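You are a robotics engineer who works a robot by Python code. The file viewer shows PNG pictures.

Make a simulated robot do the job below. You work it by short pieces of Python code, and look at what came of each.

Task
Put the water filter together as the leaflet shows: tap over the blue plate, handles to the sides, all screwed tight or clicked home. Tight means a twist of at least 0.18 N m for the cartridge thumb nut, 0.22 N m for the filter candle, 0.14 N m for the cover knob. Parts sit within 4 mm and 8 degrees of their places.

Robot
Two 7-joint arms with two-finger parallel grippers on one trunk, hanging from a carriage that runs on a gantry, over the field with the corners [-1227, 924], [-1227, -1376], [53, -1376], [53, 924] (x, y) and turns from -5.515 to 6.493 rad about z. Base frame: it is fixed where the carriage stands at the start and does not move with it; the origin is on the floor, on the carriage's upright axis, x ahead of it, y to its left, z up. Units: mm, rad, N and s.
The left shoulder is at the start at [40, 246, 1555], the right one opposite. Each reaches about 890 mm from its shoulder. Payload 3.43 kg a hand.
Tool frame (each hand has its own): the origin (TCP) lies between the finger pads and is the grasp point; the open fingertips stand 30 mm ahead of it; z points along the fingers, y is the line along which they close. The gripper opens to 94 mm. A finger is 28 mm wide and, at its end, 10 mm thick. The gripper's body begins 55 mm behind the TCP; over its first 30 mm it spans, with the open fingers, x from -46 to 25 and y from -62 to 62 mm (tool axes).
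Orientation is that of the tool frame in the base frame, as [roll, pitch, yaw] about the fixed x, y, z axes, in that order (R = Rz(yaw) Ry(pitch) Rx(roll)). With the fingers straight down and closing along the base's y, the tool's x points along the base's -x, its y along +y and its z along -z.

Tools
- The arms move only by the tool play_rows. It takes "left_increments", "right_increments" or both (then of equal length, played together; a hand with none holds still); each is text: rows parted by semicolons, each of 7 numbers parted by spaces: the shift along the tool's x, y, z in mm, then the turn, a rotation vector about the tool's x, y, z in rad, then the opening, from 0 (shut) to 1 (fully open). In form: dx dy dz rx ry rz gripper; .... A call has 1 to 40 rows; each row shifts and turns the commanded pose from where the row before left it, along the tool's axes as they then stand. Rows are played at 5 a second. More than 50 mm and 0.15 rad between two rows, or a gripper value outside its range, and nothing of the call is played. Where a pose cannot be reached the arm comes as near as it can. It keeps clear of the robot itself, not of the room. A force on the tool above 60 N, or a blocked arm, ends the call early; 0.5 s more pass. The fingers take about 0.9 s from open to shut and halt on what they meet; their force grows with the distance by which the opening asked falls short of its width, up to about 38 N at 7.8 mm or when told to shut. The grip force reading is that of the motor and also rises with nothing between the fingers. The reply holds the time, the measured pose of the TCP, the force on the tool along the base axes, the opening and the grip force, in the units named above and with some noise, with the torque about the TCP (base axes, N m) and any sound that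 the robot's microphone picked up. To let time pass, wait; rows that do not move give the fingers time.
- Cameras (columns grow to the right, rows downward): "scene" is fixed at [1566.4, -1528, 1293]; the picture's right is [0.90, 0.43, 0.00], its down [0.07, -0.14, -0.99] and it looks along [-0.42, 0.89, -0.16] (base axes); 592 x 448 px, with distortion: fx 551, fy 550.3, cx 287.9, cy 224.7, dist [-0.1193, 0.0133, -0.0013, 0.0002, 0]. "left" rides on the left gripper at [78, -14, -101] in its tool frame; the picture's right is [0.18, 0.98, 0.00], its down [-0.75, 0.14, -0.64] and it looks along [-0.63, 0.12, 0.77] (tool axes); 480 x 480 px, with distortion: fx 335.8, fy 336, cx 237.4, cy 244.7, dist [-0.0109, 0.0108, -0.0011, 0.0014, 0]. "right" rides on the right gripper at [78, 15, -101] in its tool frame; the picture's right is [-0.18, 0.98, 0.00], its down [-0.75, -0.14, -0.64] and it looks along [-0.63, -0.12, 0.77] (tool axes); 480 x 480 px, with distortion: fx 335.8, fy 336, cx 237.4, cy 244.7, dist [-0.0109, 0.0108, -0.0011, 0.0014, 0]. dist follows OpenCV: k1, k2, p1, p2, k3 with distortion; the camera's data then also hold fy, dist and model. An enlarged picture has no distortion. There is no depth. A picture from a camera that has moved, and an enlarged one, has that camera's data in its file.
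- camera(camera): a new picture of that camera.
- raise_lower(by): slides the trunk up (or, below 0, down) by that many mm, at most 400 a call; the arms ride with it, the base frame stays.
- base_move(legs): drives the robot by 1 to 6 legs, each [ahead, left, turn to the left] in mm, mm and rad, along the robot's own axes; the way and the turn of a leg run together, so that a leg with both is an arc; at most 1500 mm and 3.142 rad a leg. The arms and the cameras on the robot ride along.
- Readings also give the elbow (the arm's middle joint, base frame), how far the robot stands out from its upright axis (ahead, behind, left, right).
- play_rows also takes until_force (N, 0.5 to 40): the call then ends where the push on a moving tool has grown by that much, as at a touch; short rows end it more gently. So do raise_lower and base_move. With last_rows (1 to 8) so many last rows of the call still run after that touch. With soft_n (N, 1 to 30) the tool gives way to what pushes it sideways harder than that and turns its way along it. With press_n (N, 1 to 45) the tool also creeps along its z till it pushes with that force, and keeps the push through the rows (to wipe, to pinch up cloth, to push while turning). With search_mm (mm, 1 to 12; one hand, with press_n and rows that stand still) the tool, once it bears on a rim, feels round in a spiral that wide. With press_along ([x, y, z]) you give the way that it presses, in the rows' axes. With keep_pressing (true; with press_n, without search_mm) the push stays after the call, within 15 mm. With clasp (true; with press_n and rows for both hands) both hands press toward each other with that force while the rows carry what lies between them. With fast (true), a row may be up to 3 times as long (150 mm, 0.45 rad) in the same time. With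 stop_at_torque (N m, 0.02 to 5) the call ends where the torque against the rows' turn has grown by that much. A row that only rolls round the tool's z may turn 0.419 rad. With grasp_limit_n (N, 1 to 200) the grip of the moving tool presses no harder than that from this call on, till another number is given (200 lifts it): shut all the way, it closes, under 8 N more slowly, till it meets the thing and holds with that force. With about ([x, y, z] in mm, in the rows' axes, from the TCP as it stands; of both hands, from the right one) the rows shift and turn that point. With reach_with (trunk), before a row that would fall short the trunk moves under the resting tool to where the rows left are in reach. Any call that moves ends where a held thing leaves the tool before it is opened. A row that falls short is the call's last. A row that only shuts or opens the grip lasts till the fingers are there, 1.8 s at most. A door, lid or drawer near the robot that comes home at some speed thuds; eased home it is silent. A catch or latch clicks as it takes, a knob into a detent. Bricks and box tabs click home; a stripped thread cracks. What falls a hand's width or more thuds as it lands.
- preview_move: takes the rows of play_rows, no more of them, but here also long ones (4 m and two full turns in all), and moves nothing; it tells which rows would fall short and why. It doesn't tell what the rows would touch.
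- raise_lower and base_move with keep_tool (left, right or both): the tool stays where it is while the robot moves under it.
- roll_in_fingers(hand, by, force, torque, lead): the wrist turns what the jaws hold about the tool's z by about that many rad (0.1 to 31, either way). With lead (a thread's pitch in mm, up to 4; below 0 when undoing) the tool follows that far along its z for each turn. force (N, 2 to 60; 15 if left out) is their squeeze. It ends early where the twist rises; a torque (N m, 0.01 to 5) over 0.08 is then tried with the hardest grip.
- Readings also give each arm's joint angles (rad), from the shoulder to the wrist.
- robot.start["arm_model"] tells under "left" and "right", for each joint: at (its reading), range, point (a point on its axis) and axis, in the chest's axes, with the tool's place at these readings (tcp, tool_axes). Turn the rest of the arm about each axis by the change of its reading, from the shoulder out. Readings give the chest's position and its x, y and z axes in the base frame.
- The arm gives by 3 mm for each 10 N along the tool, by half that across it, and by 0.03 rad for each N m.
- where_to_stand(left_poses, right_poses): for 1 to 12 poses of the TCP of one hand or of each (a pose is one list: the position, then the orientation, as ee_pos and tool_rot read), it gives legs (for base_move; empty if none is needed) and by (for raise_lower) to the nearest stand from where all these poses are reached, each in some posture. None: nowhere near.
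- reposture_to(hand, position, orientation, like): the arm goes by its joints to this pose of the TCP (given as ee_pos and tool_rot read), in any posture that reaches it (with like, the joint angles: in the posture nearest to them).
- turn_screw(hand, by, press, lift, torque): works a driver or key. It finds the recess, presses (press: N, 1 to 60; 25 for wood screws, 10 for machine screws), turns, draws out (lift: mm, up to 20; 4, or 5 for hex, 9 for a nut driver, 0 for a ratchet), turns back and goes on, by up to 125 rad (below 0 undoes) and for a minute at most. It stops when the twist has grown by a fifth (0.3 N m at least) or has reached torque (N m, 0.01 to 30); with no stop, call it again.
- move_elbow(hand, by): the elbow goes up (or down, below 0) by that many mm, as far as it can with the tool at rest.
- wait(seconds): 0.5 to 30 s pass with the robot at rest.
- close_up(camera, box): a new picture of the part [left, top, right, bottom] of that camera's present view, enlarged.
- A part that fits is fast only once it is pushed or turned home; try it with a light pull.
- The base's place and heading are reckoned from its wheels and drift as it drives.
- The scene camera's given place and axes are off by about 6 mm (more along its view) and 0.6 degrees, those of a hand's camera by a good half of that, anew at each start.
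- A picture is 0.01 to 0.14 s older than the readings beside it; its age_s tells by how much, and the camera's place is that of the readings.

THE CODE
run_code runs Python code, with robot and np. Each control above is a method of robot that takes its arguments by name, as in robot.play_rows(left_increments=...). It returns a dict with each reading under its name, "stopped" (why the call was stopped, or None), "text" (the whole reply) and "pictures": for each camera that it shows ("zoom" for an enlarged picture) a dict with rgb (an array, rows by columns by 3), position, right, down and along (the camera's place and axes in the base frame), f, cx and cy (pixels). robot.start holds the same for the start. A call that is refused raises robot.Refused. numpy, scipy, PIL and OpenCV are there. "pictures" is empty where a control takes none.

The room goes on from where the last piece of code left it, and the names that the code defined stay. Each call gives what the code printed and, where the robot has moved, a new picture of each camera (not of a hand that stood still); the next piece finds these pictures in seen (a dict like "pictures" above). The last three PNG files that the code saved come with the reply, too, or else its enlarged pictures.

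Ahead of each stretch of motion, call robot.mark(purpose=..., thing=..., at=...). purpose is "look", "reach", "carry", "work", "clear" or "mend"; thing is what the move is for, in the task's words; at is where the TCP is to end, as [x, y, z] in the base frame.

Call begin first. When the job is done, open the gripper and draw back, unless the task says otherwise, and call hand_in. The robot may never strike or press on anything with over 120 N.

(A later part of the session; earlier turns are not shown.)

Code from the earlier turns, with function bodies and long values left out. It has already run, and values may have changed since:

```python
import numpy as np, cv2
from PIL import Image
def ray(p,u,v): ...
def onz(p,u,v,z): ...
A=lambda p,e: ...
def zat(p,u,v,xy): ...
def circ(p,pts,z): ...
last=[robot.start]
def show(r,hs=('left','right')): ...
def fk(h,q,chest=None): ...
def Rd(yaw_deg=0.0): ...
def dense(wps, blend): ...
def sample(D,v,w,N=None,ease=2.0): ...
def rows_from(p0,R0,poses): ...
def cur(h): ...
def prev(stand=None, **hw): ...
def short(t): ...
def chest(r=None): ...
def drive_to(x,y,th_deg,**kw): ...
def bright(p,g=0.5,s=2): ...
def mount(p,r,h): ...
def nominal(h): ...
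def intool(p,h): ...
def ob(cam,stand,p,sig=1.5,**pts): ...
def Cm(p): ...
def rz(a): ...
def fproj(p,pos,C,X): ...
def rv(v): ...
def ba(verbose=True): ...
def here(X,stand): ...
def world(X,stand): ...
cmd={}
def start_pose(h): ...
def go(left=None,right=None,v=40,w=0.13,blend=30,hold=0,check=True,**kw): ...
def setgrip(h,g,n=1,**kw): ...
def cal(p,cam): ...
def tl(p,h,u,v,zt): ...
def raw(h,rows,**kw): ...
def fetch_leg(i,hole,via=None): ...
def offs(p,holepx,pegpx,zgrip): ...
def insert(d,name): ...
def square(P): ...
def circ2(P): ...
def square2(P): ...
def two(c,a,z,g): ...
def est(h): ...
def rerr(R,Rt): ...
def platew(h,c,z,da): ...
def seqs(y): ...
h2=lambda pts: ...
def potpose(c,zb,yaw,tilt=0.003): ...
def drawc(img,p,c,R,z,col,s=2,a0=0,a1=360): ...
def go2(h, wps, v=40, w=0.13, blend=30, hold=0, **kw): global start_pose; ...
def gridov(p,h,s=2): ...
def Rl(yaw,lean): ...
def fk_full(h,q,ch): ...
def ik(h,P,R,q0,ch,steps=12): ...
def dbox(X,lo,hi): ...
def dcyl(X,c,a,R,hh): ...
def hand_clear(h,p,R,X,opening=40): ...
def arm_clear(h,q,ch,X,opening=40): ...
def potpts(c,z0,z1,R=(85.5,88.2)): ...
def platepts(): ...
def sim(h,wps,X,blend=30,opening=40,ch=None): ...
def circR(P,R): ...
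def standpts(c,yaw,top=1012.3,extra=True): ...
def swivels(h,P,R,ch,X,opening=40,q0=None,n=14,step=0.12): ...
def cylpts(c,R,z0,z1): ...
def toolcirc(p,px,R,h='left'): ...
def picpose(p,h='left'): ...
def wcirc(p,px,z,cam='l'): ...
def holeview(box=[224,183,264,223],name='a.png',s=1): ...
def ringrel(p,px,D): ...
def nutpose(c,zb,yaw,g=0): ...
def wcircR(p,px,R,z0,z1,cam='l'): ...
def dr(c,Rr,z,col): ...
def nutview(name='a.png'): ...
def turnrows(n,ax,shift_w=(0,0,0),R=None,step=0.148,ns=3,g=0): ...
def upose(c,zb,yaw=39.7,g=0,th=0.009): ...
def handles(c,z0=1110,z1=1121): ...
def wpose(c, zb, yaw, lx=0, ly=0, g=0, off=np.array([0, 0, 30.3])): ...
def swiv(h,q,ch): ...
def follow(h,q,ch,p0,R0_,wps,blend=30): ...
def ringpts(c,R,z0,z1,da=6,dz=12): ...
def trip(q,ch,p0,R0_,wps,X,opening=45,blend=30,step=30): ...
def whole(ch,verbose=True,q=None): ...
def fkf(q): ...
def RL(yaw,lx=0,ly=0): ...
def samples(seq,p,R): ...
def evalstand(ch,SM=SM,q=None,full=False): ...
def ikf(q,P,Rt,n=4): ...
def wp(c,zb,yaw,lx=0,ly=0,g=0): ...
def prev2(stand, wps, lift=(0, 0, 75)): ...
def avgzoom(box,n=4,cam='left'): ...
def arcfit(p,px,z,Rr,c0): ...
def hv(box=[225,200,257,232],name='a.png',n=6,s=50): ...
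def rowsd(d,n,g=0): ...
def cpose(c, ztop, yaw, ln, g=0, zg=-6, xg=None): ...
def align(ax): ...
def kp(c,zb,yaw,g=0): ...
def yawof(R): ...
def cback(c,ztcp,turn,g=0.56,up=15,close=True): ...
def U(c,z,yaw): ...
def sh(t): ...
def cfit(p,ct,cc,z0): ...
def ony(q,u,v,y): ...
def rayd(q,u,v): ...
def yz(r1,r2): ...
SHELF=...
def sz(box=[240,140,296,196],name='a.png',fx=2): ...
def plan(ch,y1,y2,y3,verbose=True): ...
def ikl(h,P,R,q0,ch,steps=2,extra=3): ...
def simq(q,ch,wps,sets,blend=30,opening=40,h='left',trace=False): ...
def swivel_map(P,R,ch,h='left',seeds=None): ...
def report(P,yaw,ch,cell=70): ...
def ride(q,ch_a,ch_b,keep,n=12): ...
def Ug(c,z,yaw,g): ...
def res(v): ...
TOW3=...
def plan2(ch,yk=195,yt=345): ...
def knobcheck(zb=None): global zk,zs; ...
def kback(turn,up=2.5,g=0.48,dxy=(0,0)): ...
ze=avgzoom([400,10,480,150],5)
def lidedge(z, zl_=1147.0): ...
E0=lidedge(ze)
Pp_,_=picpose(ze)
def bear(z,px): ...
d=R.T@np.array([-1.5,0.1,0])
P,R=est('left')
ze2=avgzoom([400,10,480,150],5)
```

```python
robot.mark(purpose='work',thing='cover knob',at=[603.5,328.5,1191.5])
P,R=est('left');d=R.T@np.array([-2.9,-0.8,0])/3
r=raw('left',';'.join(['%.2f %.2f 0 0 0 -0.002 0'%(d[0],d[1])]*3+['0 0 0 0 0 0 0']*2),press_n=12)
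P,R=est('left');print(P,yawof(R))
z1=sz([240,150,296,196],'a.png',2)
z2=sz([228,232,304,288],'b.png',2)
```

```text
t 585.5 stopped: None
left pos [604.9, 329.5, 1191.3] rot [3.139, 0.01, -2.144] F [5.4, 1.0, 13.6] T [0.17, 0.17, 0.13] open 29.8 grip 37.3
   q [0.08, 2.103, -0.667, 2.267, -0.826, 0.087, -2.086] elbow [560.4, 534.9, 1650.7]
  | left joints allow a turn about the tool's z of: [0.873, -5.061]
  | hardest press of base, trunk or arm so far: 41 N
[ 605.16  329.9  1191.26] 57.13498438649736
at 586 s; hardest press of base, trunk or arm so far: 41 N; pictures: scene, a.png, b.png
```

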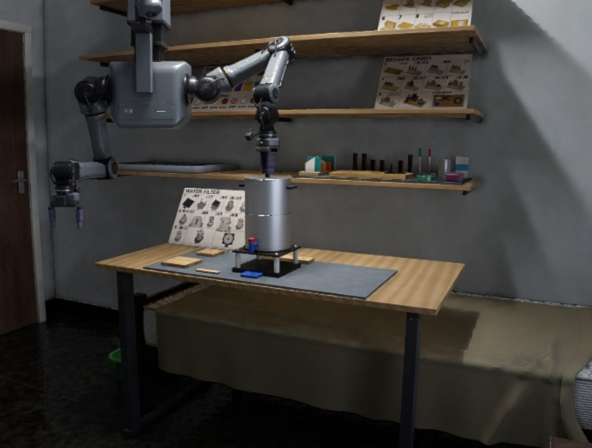

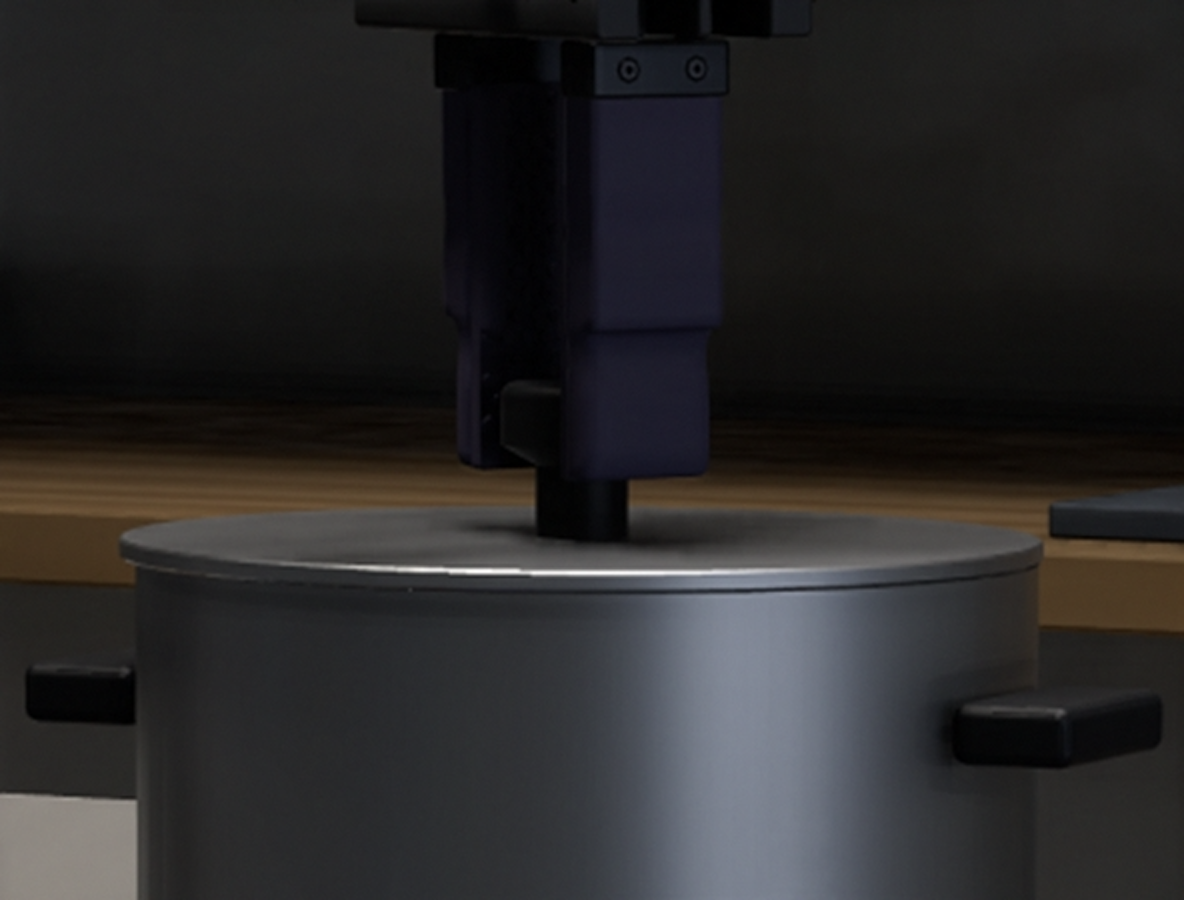

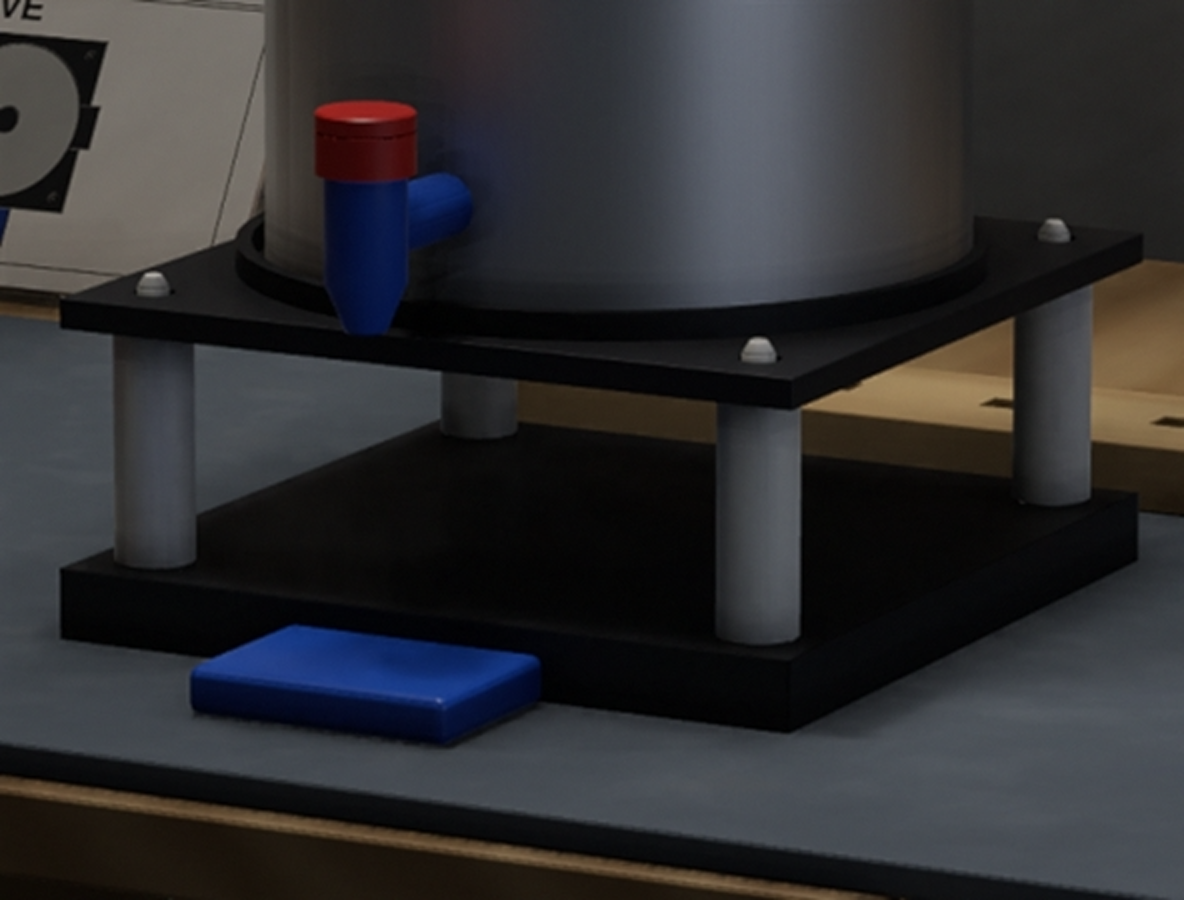

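```python
P,R=est('left')
wb=[(P+[0,0,45],R,0.8),Ug((560,255),1255,55,1),Ug((485,150),1250,52,1)]
q=np.array(last[0]['left_joint angles'])
qq,m,mg,er=simq(q,chest(),wb,dict(shelf=SHELF,tow=TOW3),blend=30,opening=90);print(np.round(qq,2),m,mg,er)
print(prev(None,left=wb))
robot.mark(purpose='clear',thing='cover knob',at=[485,150,1250])
r=raw('left','0 0 -2 0 0 0 0;0 0 -1.5 0 0 0 0;0 0 0 0 0 0 0.55')
P,R=est('left');cmd['left']=(P,R)
r=go2('left',[(P+[0,0,50],R,0.8)]+wb[1:],v=28,blend=25)
z1=sz([240,150,296,196],'a.png',2)
z2=sz([228,164,304,288],'b.png',2)
```

```text
[-0.57  2.37  0.36  2.32 -0.86  0.24 -1.49] {'shelf': (82, 'elbow', [604, 328, 1222]), 'tow': (105, 'body', [605, 331, 1198])} [0.58 0.19 1.9  0.15 0.49 1.77 0.92] 0.0
every row is in reach
t 586.7 stopped: None
left pos [601.9, 328.7, 1188.5] rot [3.138, 0.005, -2.142] F [0.8, 1.3, -0.3] T [-0.02, 0.0, 0.0] open 51.6 grip 0.0
   q [0.084, 2.101, -0.677, 2.272, -0.817, 0.08, -2.084] elbow [563.6, 534.1, 1646.3]
  | left joints allow a turn about the tool's z of: [0.873, -5.061]
  | hardest press of base, trunk or arm so far: 41 N
rows 12
t 589.6 stopped: None
left pos [485.4, 149.3, 1251.3] rot [-3.14, -0.002, -2.228] F [0.1, -0.1, 0.6] T [-0.02, -0.03, 0.0] open 93.8 grip 0.2
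   q [-0.585, 2.339, 0.386, 2.318, -0.901, 0.23, -1.491] elbow [570.1, 374.0, 1679.2]
  | left joints allow a turn about the tool's z of: [1.571, -4.538]
  | hardest press of base, trunk or arm so far: 41 N
at 590 s; hardest press of base, trunk or arm so far: 41 N; pictures: scene, left, a.png, b.png
```

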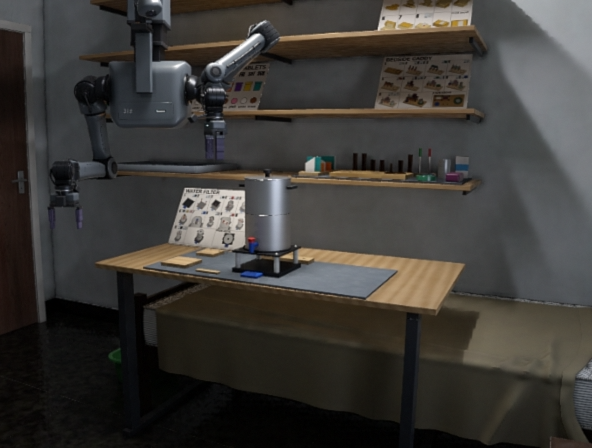

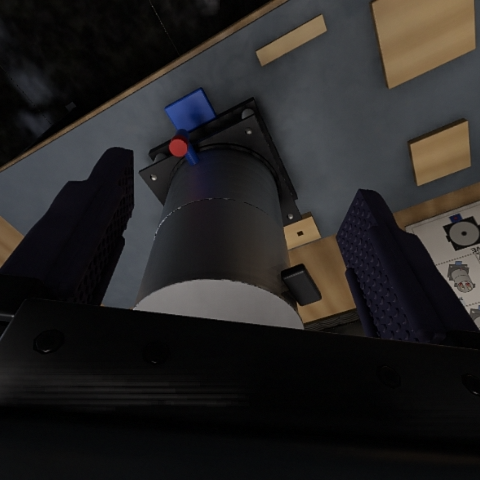

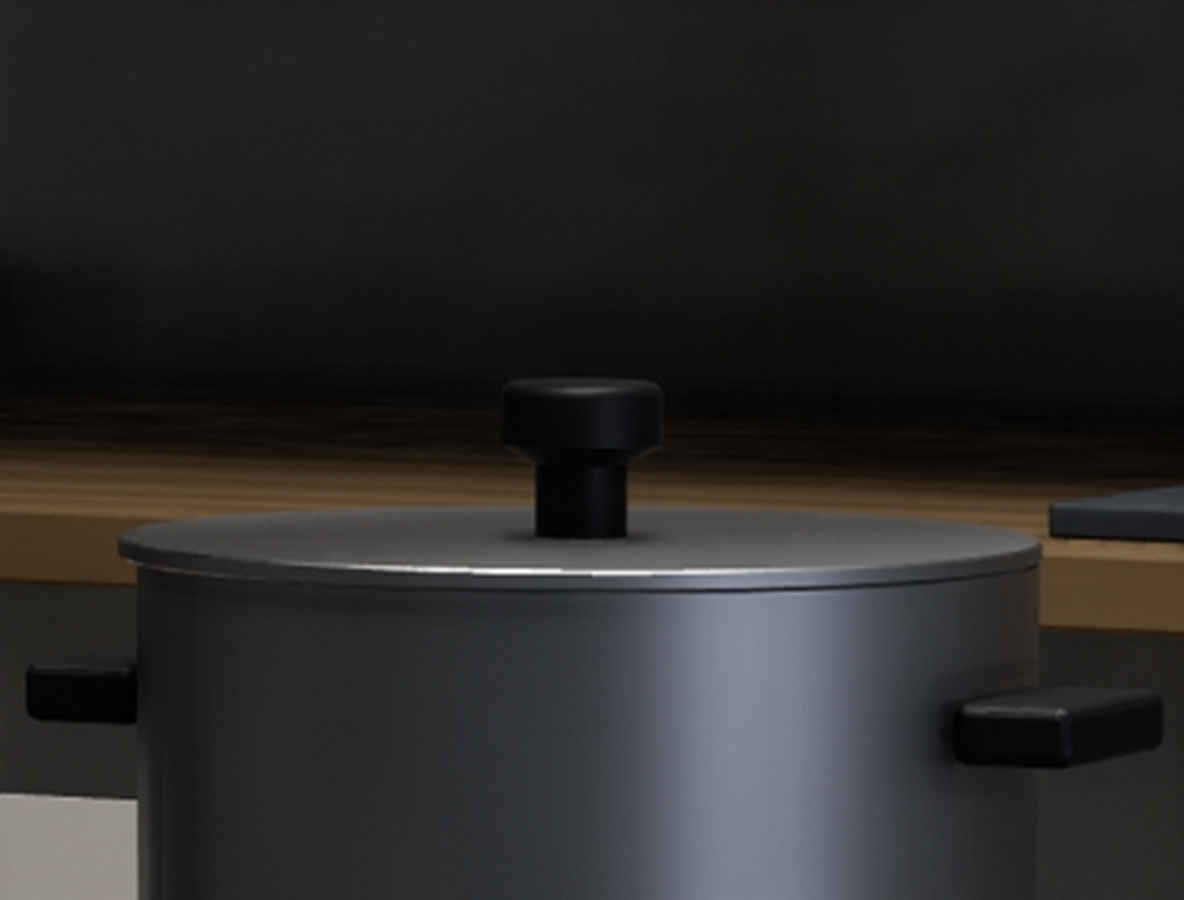

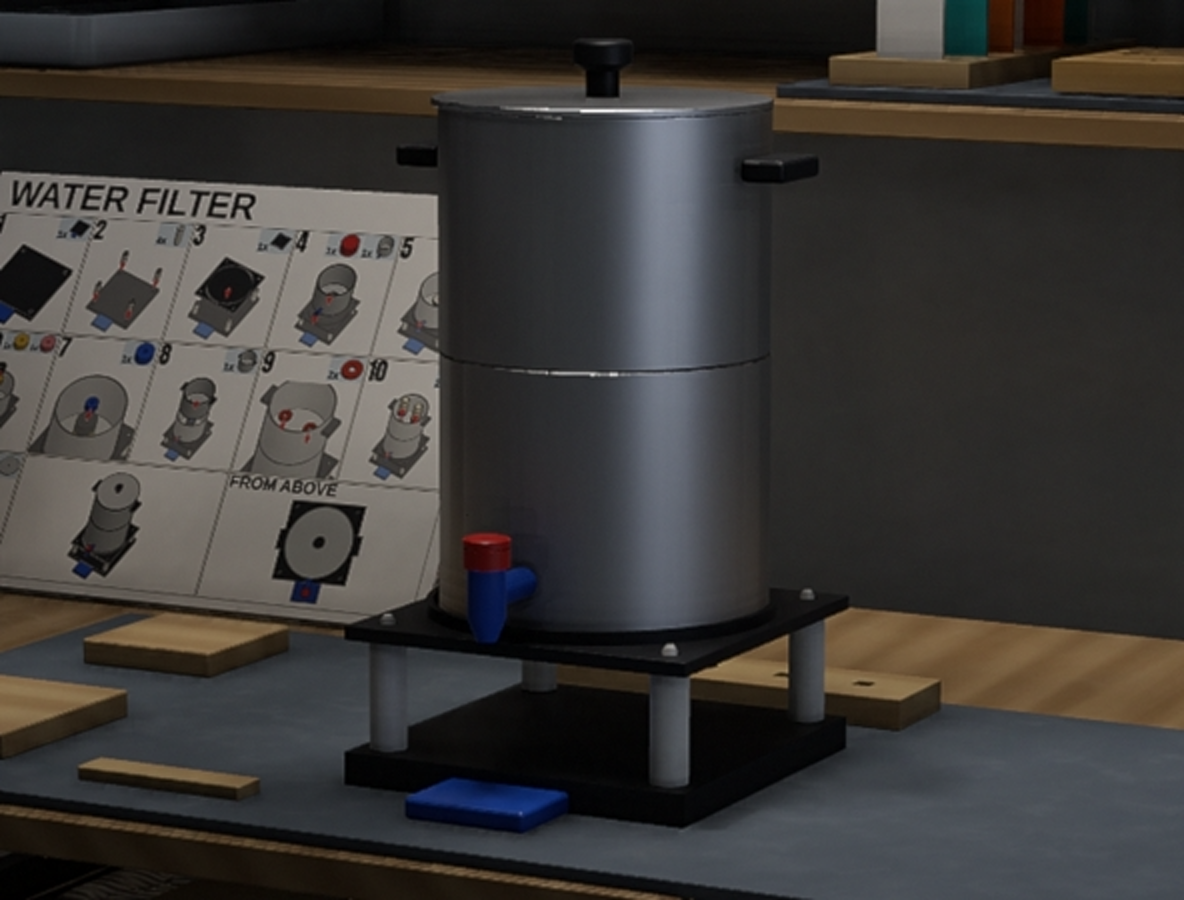

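```python
zA=avgzoom([125,75,325,275],5);Image.fromarray(np.array(bright(zA,0.55,2))).save('a.png')
zB=avgzoom([120,180,330,390],5);Image.fromarray(np.array(bright(zB,0.55,2))).save('b.png')
z3=sz([90,225,470,320],'c.png',2)
```

```text
at 590 s; hardest press of base, trunk or arm so far: 41 N; pictures: a.png, b.png, c.png
```

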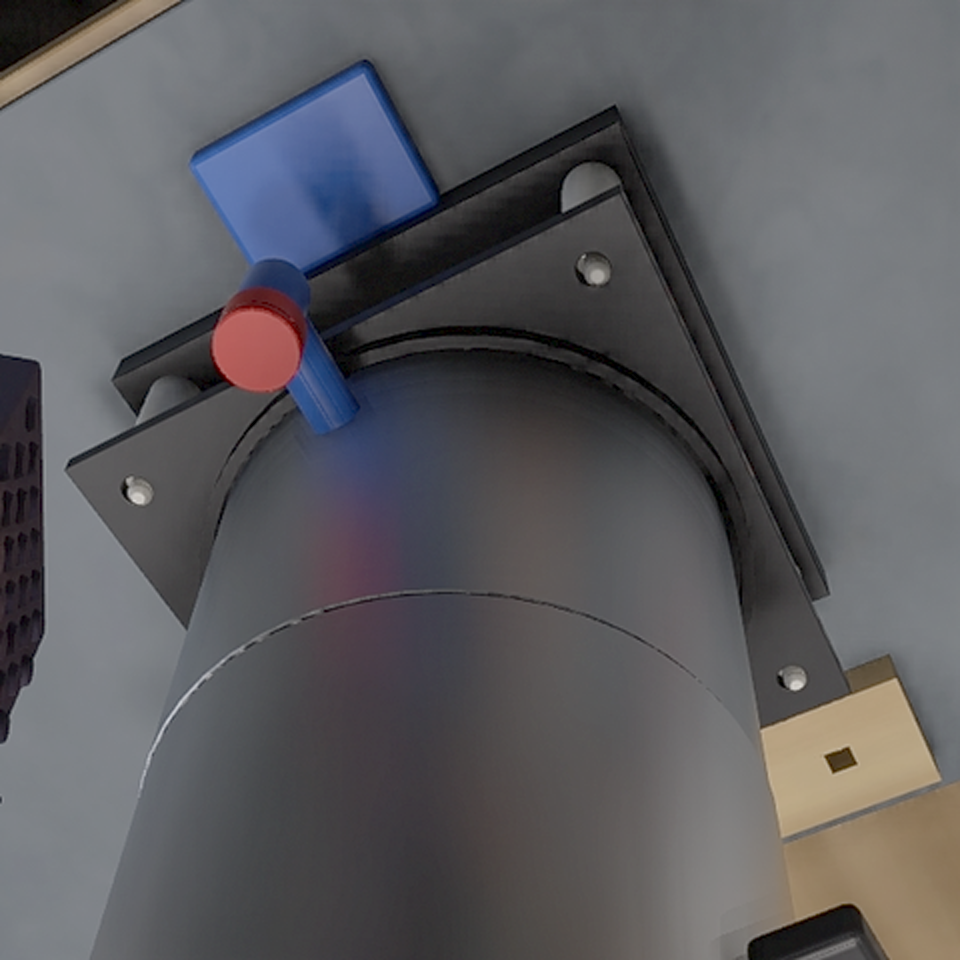

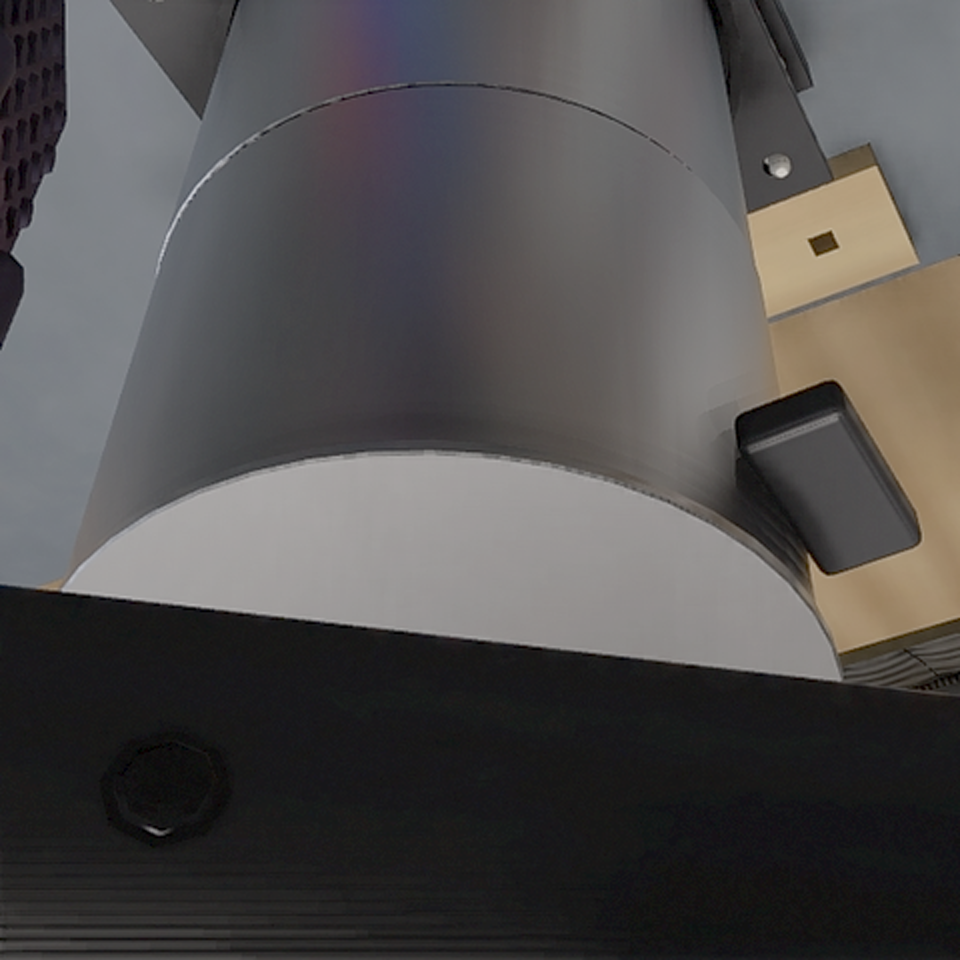

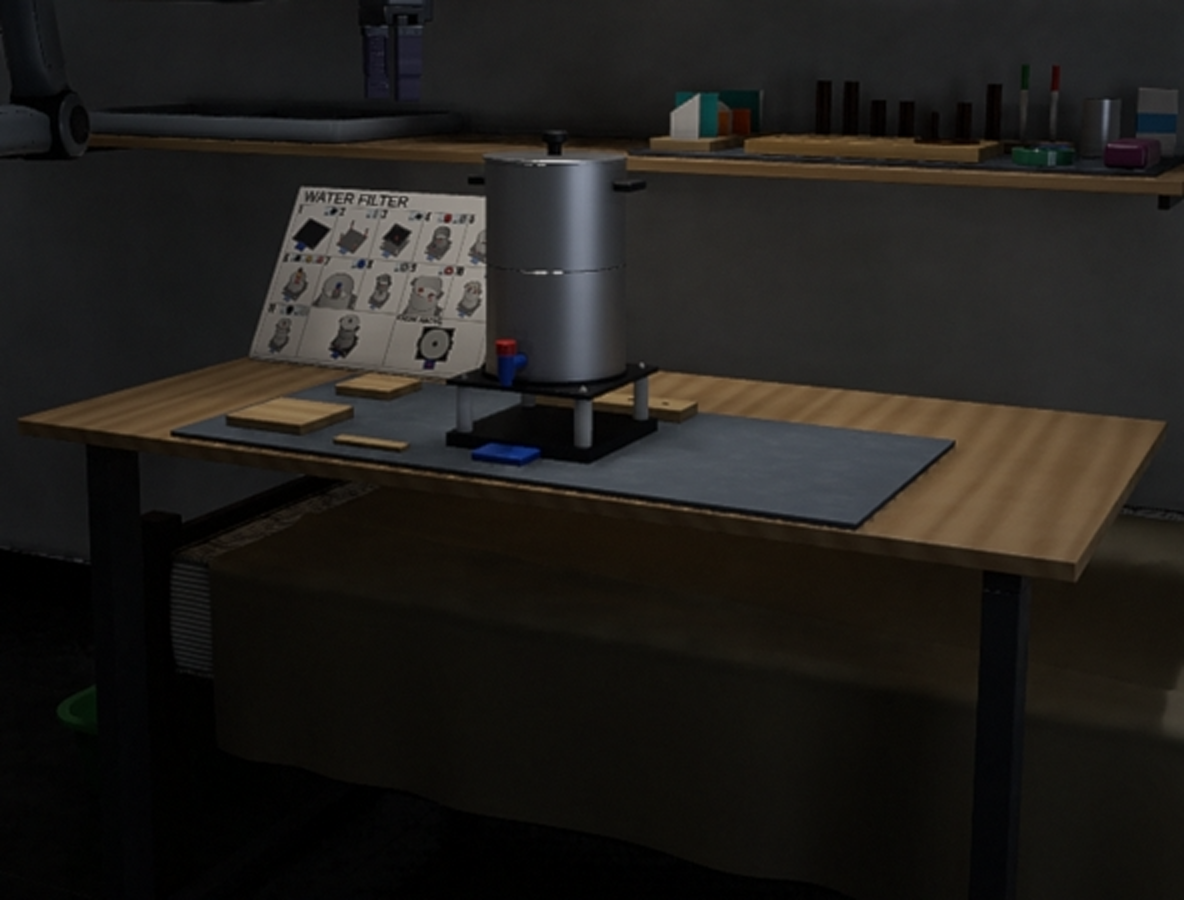

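```python
qA,qB=cal(zA,'l'),cal(zB,'l')
oa=lambda u,v,z:onz(qA,u/2,v/2,z)[:2];ob=lambda u,v,z:onz(qB,u/2,v/2,z)[:2]
bearing=lambda q,u,v:np.arctan2(*ray(q,u/2,v/2)[1][:2][::-1])
o=ray(qA,0,0)[0][:2]
for zb_ in (802,806):
    c1,c2,c3=oa(112,379,zb_),oa(620,119,zb_),oa(829,594,zb_);print('base',zb_,(c1+c3)/2,np.linalg.norm(c1-c2),np.linalg.norm(c3-c2),np.degrees(np.arctan2(*(c1-c2)[::-1])))
cb=(c1+c3)/2
for zt in (874,878):
    t1,t2,t3=oa(66,470,zt),oa(623,192,zt),oa(850,692,zt);print('top',zt,(t1+t3)/2,np.linalg.norm(t1-t2),np.linalg.norm(t3-t2),np.degrees(np.arctan2(*(t1-t2)[::-1])))
ct=(t1+t3)/2
D=np.linalg.norm(cb-o);bb=np.arctan2(*(cb-o)[::-1]);print('top plate lateral',(np.arctan2(*(ct-o)[::-1])-bb)*D)
for nm,q,l,r_ in [('lower pot',qA,(178,660),(752,665)),('upper pot',qB,(110,430),(772,350))]:
    b=(bearing(q,*l)+bearing(q,*r_))/2;print(nm,'lateral',(b-bb)*D,'R',np.sin(abs(bearing(q,*l)-bearing(q,*r_))/2)*D)
pl=[(63,590),(110,540),(200,488),(300,459),(430,449),(540,461),(640,487),(730,525),(790,578),(830,635),(842,680)]
cl,rl,el=circ2([ob(u,v,1146.5) for u,v in pl]);print('lid',cl,rl,el,'lateral',(np.arctan2(*(cl-o)[::-1])-bb)*D)
cap=oa(257,349,912);print('cap',cap,np.degrees(np.arctan2(*(cap-ct)[::-1]))+90)
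print('handle edge',np.degrees(np.arctan2(*(ob(918,528,1120)-ob(846,402,1120))[::-1]))-90)
print('view dir',np.degrees(bb))
```

```text
base 802 [605.36 332.34] 202.07823703032338 201.08527525896756 -0.6174140765839037
base 806 [604.21 330.47] 200.59784769389606 199.61216018442704 -0.6174140765839085
top 874 [605.02 329.39] 200.16362951255084 198.2652519795784 -0.5201010680096567
top 878 [603.71 327.26] 198.47453399402266 196.59217605957164 -0.5201010680096624
top plate lateral -1.259975305480267
lower pot lateral -1.5854630927963373 R 88.08842106049988
upper pot lateral -1.0907302523427507 R 87.53189002535812
lid [604.44 331.07] 89.93575255797904 0.9177309908092894 lateral 0.11902162736309842
cap [610.76 211.3 ] 3.479902357551154
handle edge 1.3100712651930593
view dir 58.46150729032923
at 590 s; hardest press of base, trunk or arm so far: 41 N; pictures: none, as the robot has not moved
```

```python
zs=sz([238,232,270,282],'a.png',2)
def tri(rays):
    A=sum(np.eye(3)-np.outer(d,d)/(d@d) for o,d in rays);b=sum((np.eye(3)-np.outer(d,d)/(d@d))@o for o,d in rays);return np.linalg.solve(A,b)
bc=np.mean([oa(192,163,796.5),oa(367,65,796.5)],0);print('plate front edge mid',bc,'width',np.linalg.norm(oa(192,163,796.5)-oa(367,65,796.5)), oa(440,200,796.5))
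for zc in (912,918,924,930): print(zc,oa(257,349,zc),np.linalg.norm(oa(212,347,zc)-oa(302,351,zc)))
z2=sz([228,232,304,288],'b.png',2)
for nm,(u,v),xy in [('cap top',(366,112),(606,212)),('plate top',(366,662),(605,208)),('base corner',(790,660),(705,230)),('top corner',(792,380),(705,230))]:
    o_,d_=ray(z2,u/2,v/2);t=((np.array(xy)-o_[:2])@d_[:2])/(d_[:2]@d_[:2]);X=o_+t*d_;print(nm,X,(X[:2]-xy)@[0.9,0.43])
```

```text
plate front edge mid [602.54 182.2 ] width 68.06694039460854 [568.71 230.47]
912 [610.76 211.3 ] 25.560631733229357
918 [608.53 209.46] 25.208891021344265
924 [606.31 207.62] 24.857150309459076
930 [604.08 205.78] 24.505409597573987
cap top [594.6  205.61 924.33] -13.007082594336945
plate top [594.86 202.31 792.03] -11.576331845112454
base corner [695.83 225.45 798.19] -10.20885067538479
top corner [696.41 225.74 865.4 ] -9.564724970073796
at 590 s; hardest press of base, trunk or arm so far: 41 N; pictures: a.png, b.png
```

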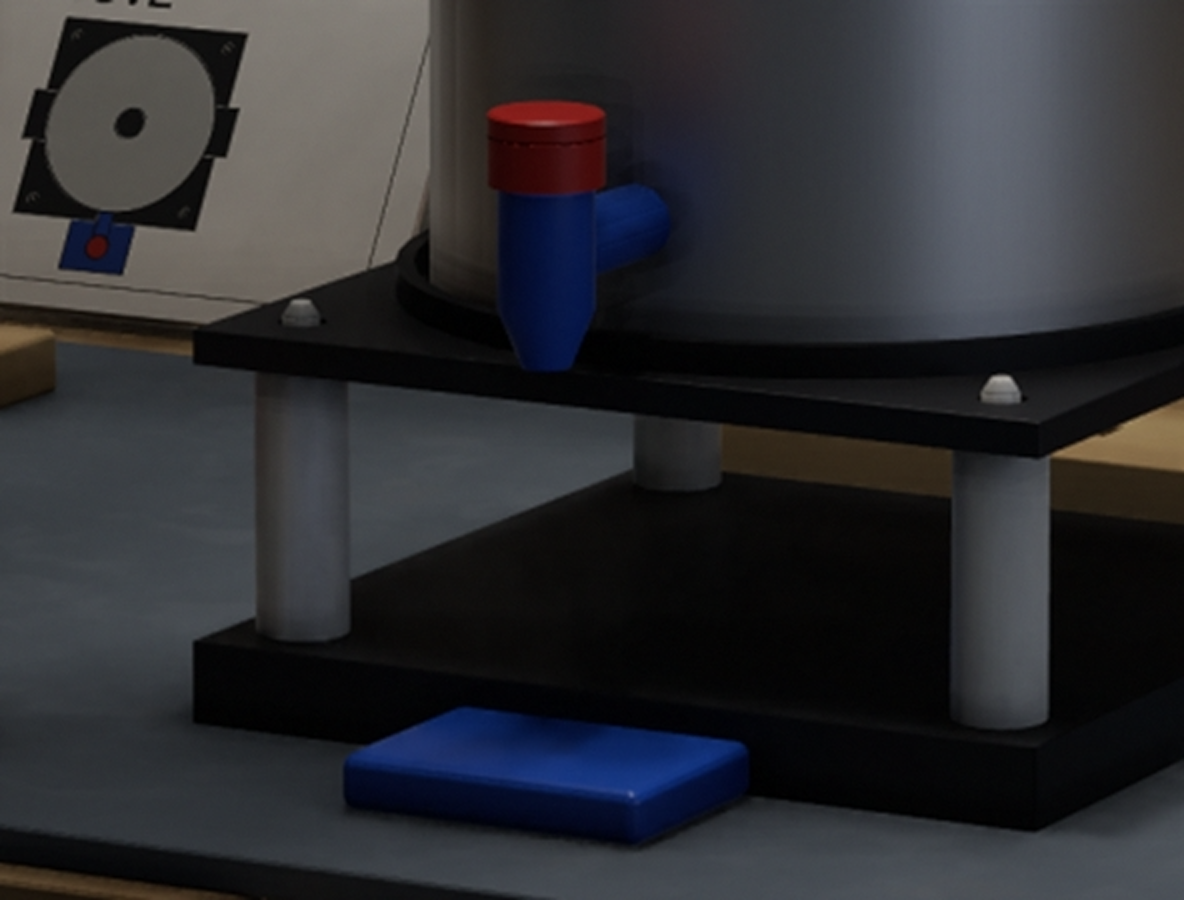

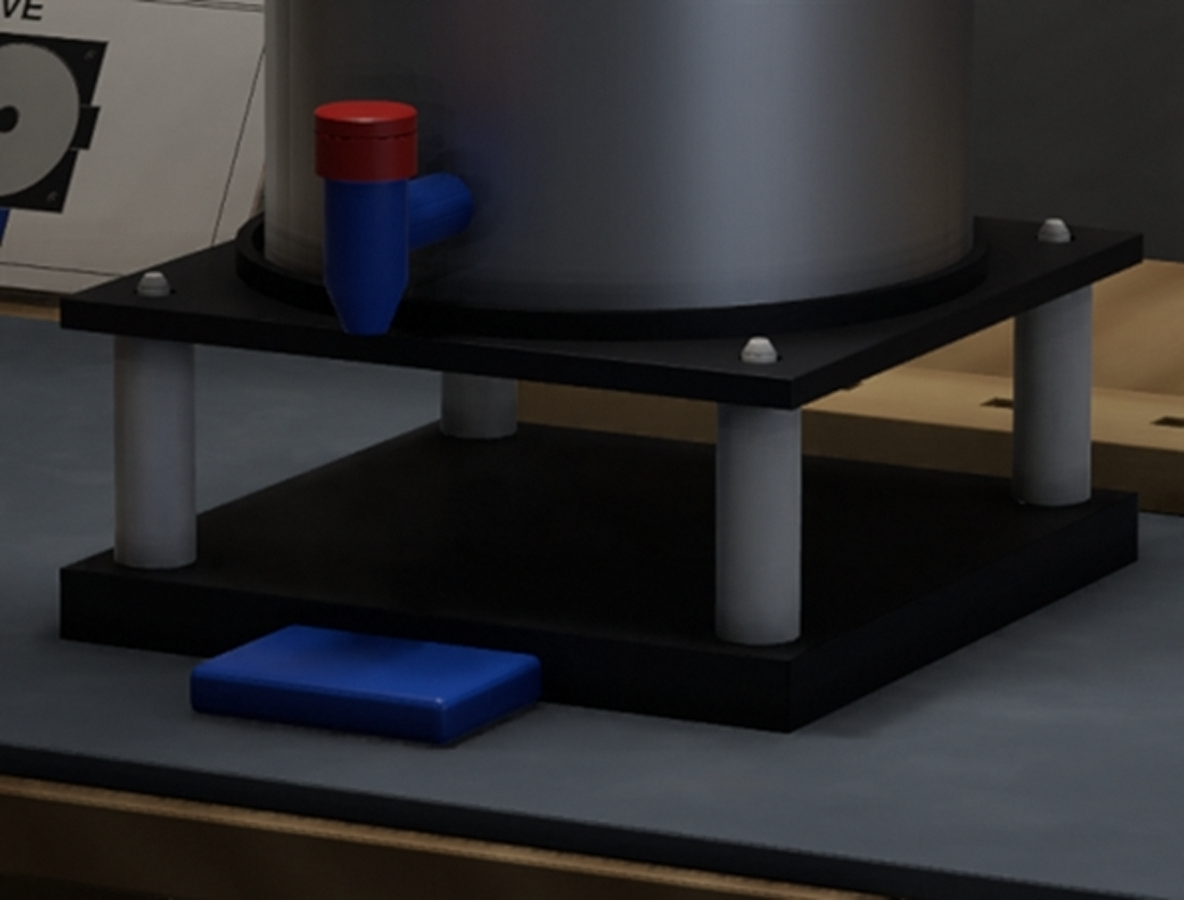

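Request:
hand_in()

```text
Handed in.
```

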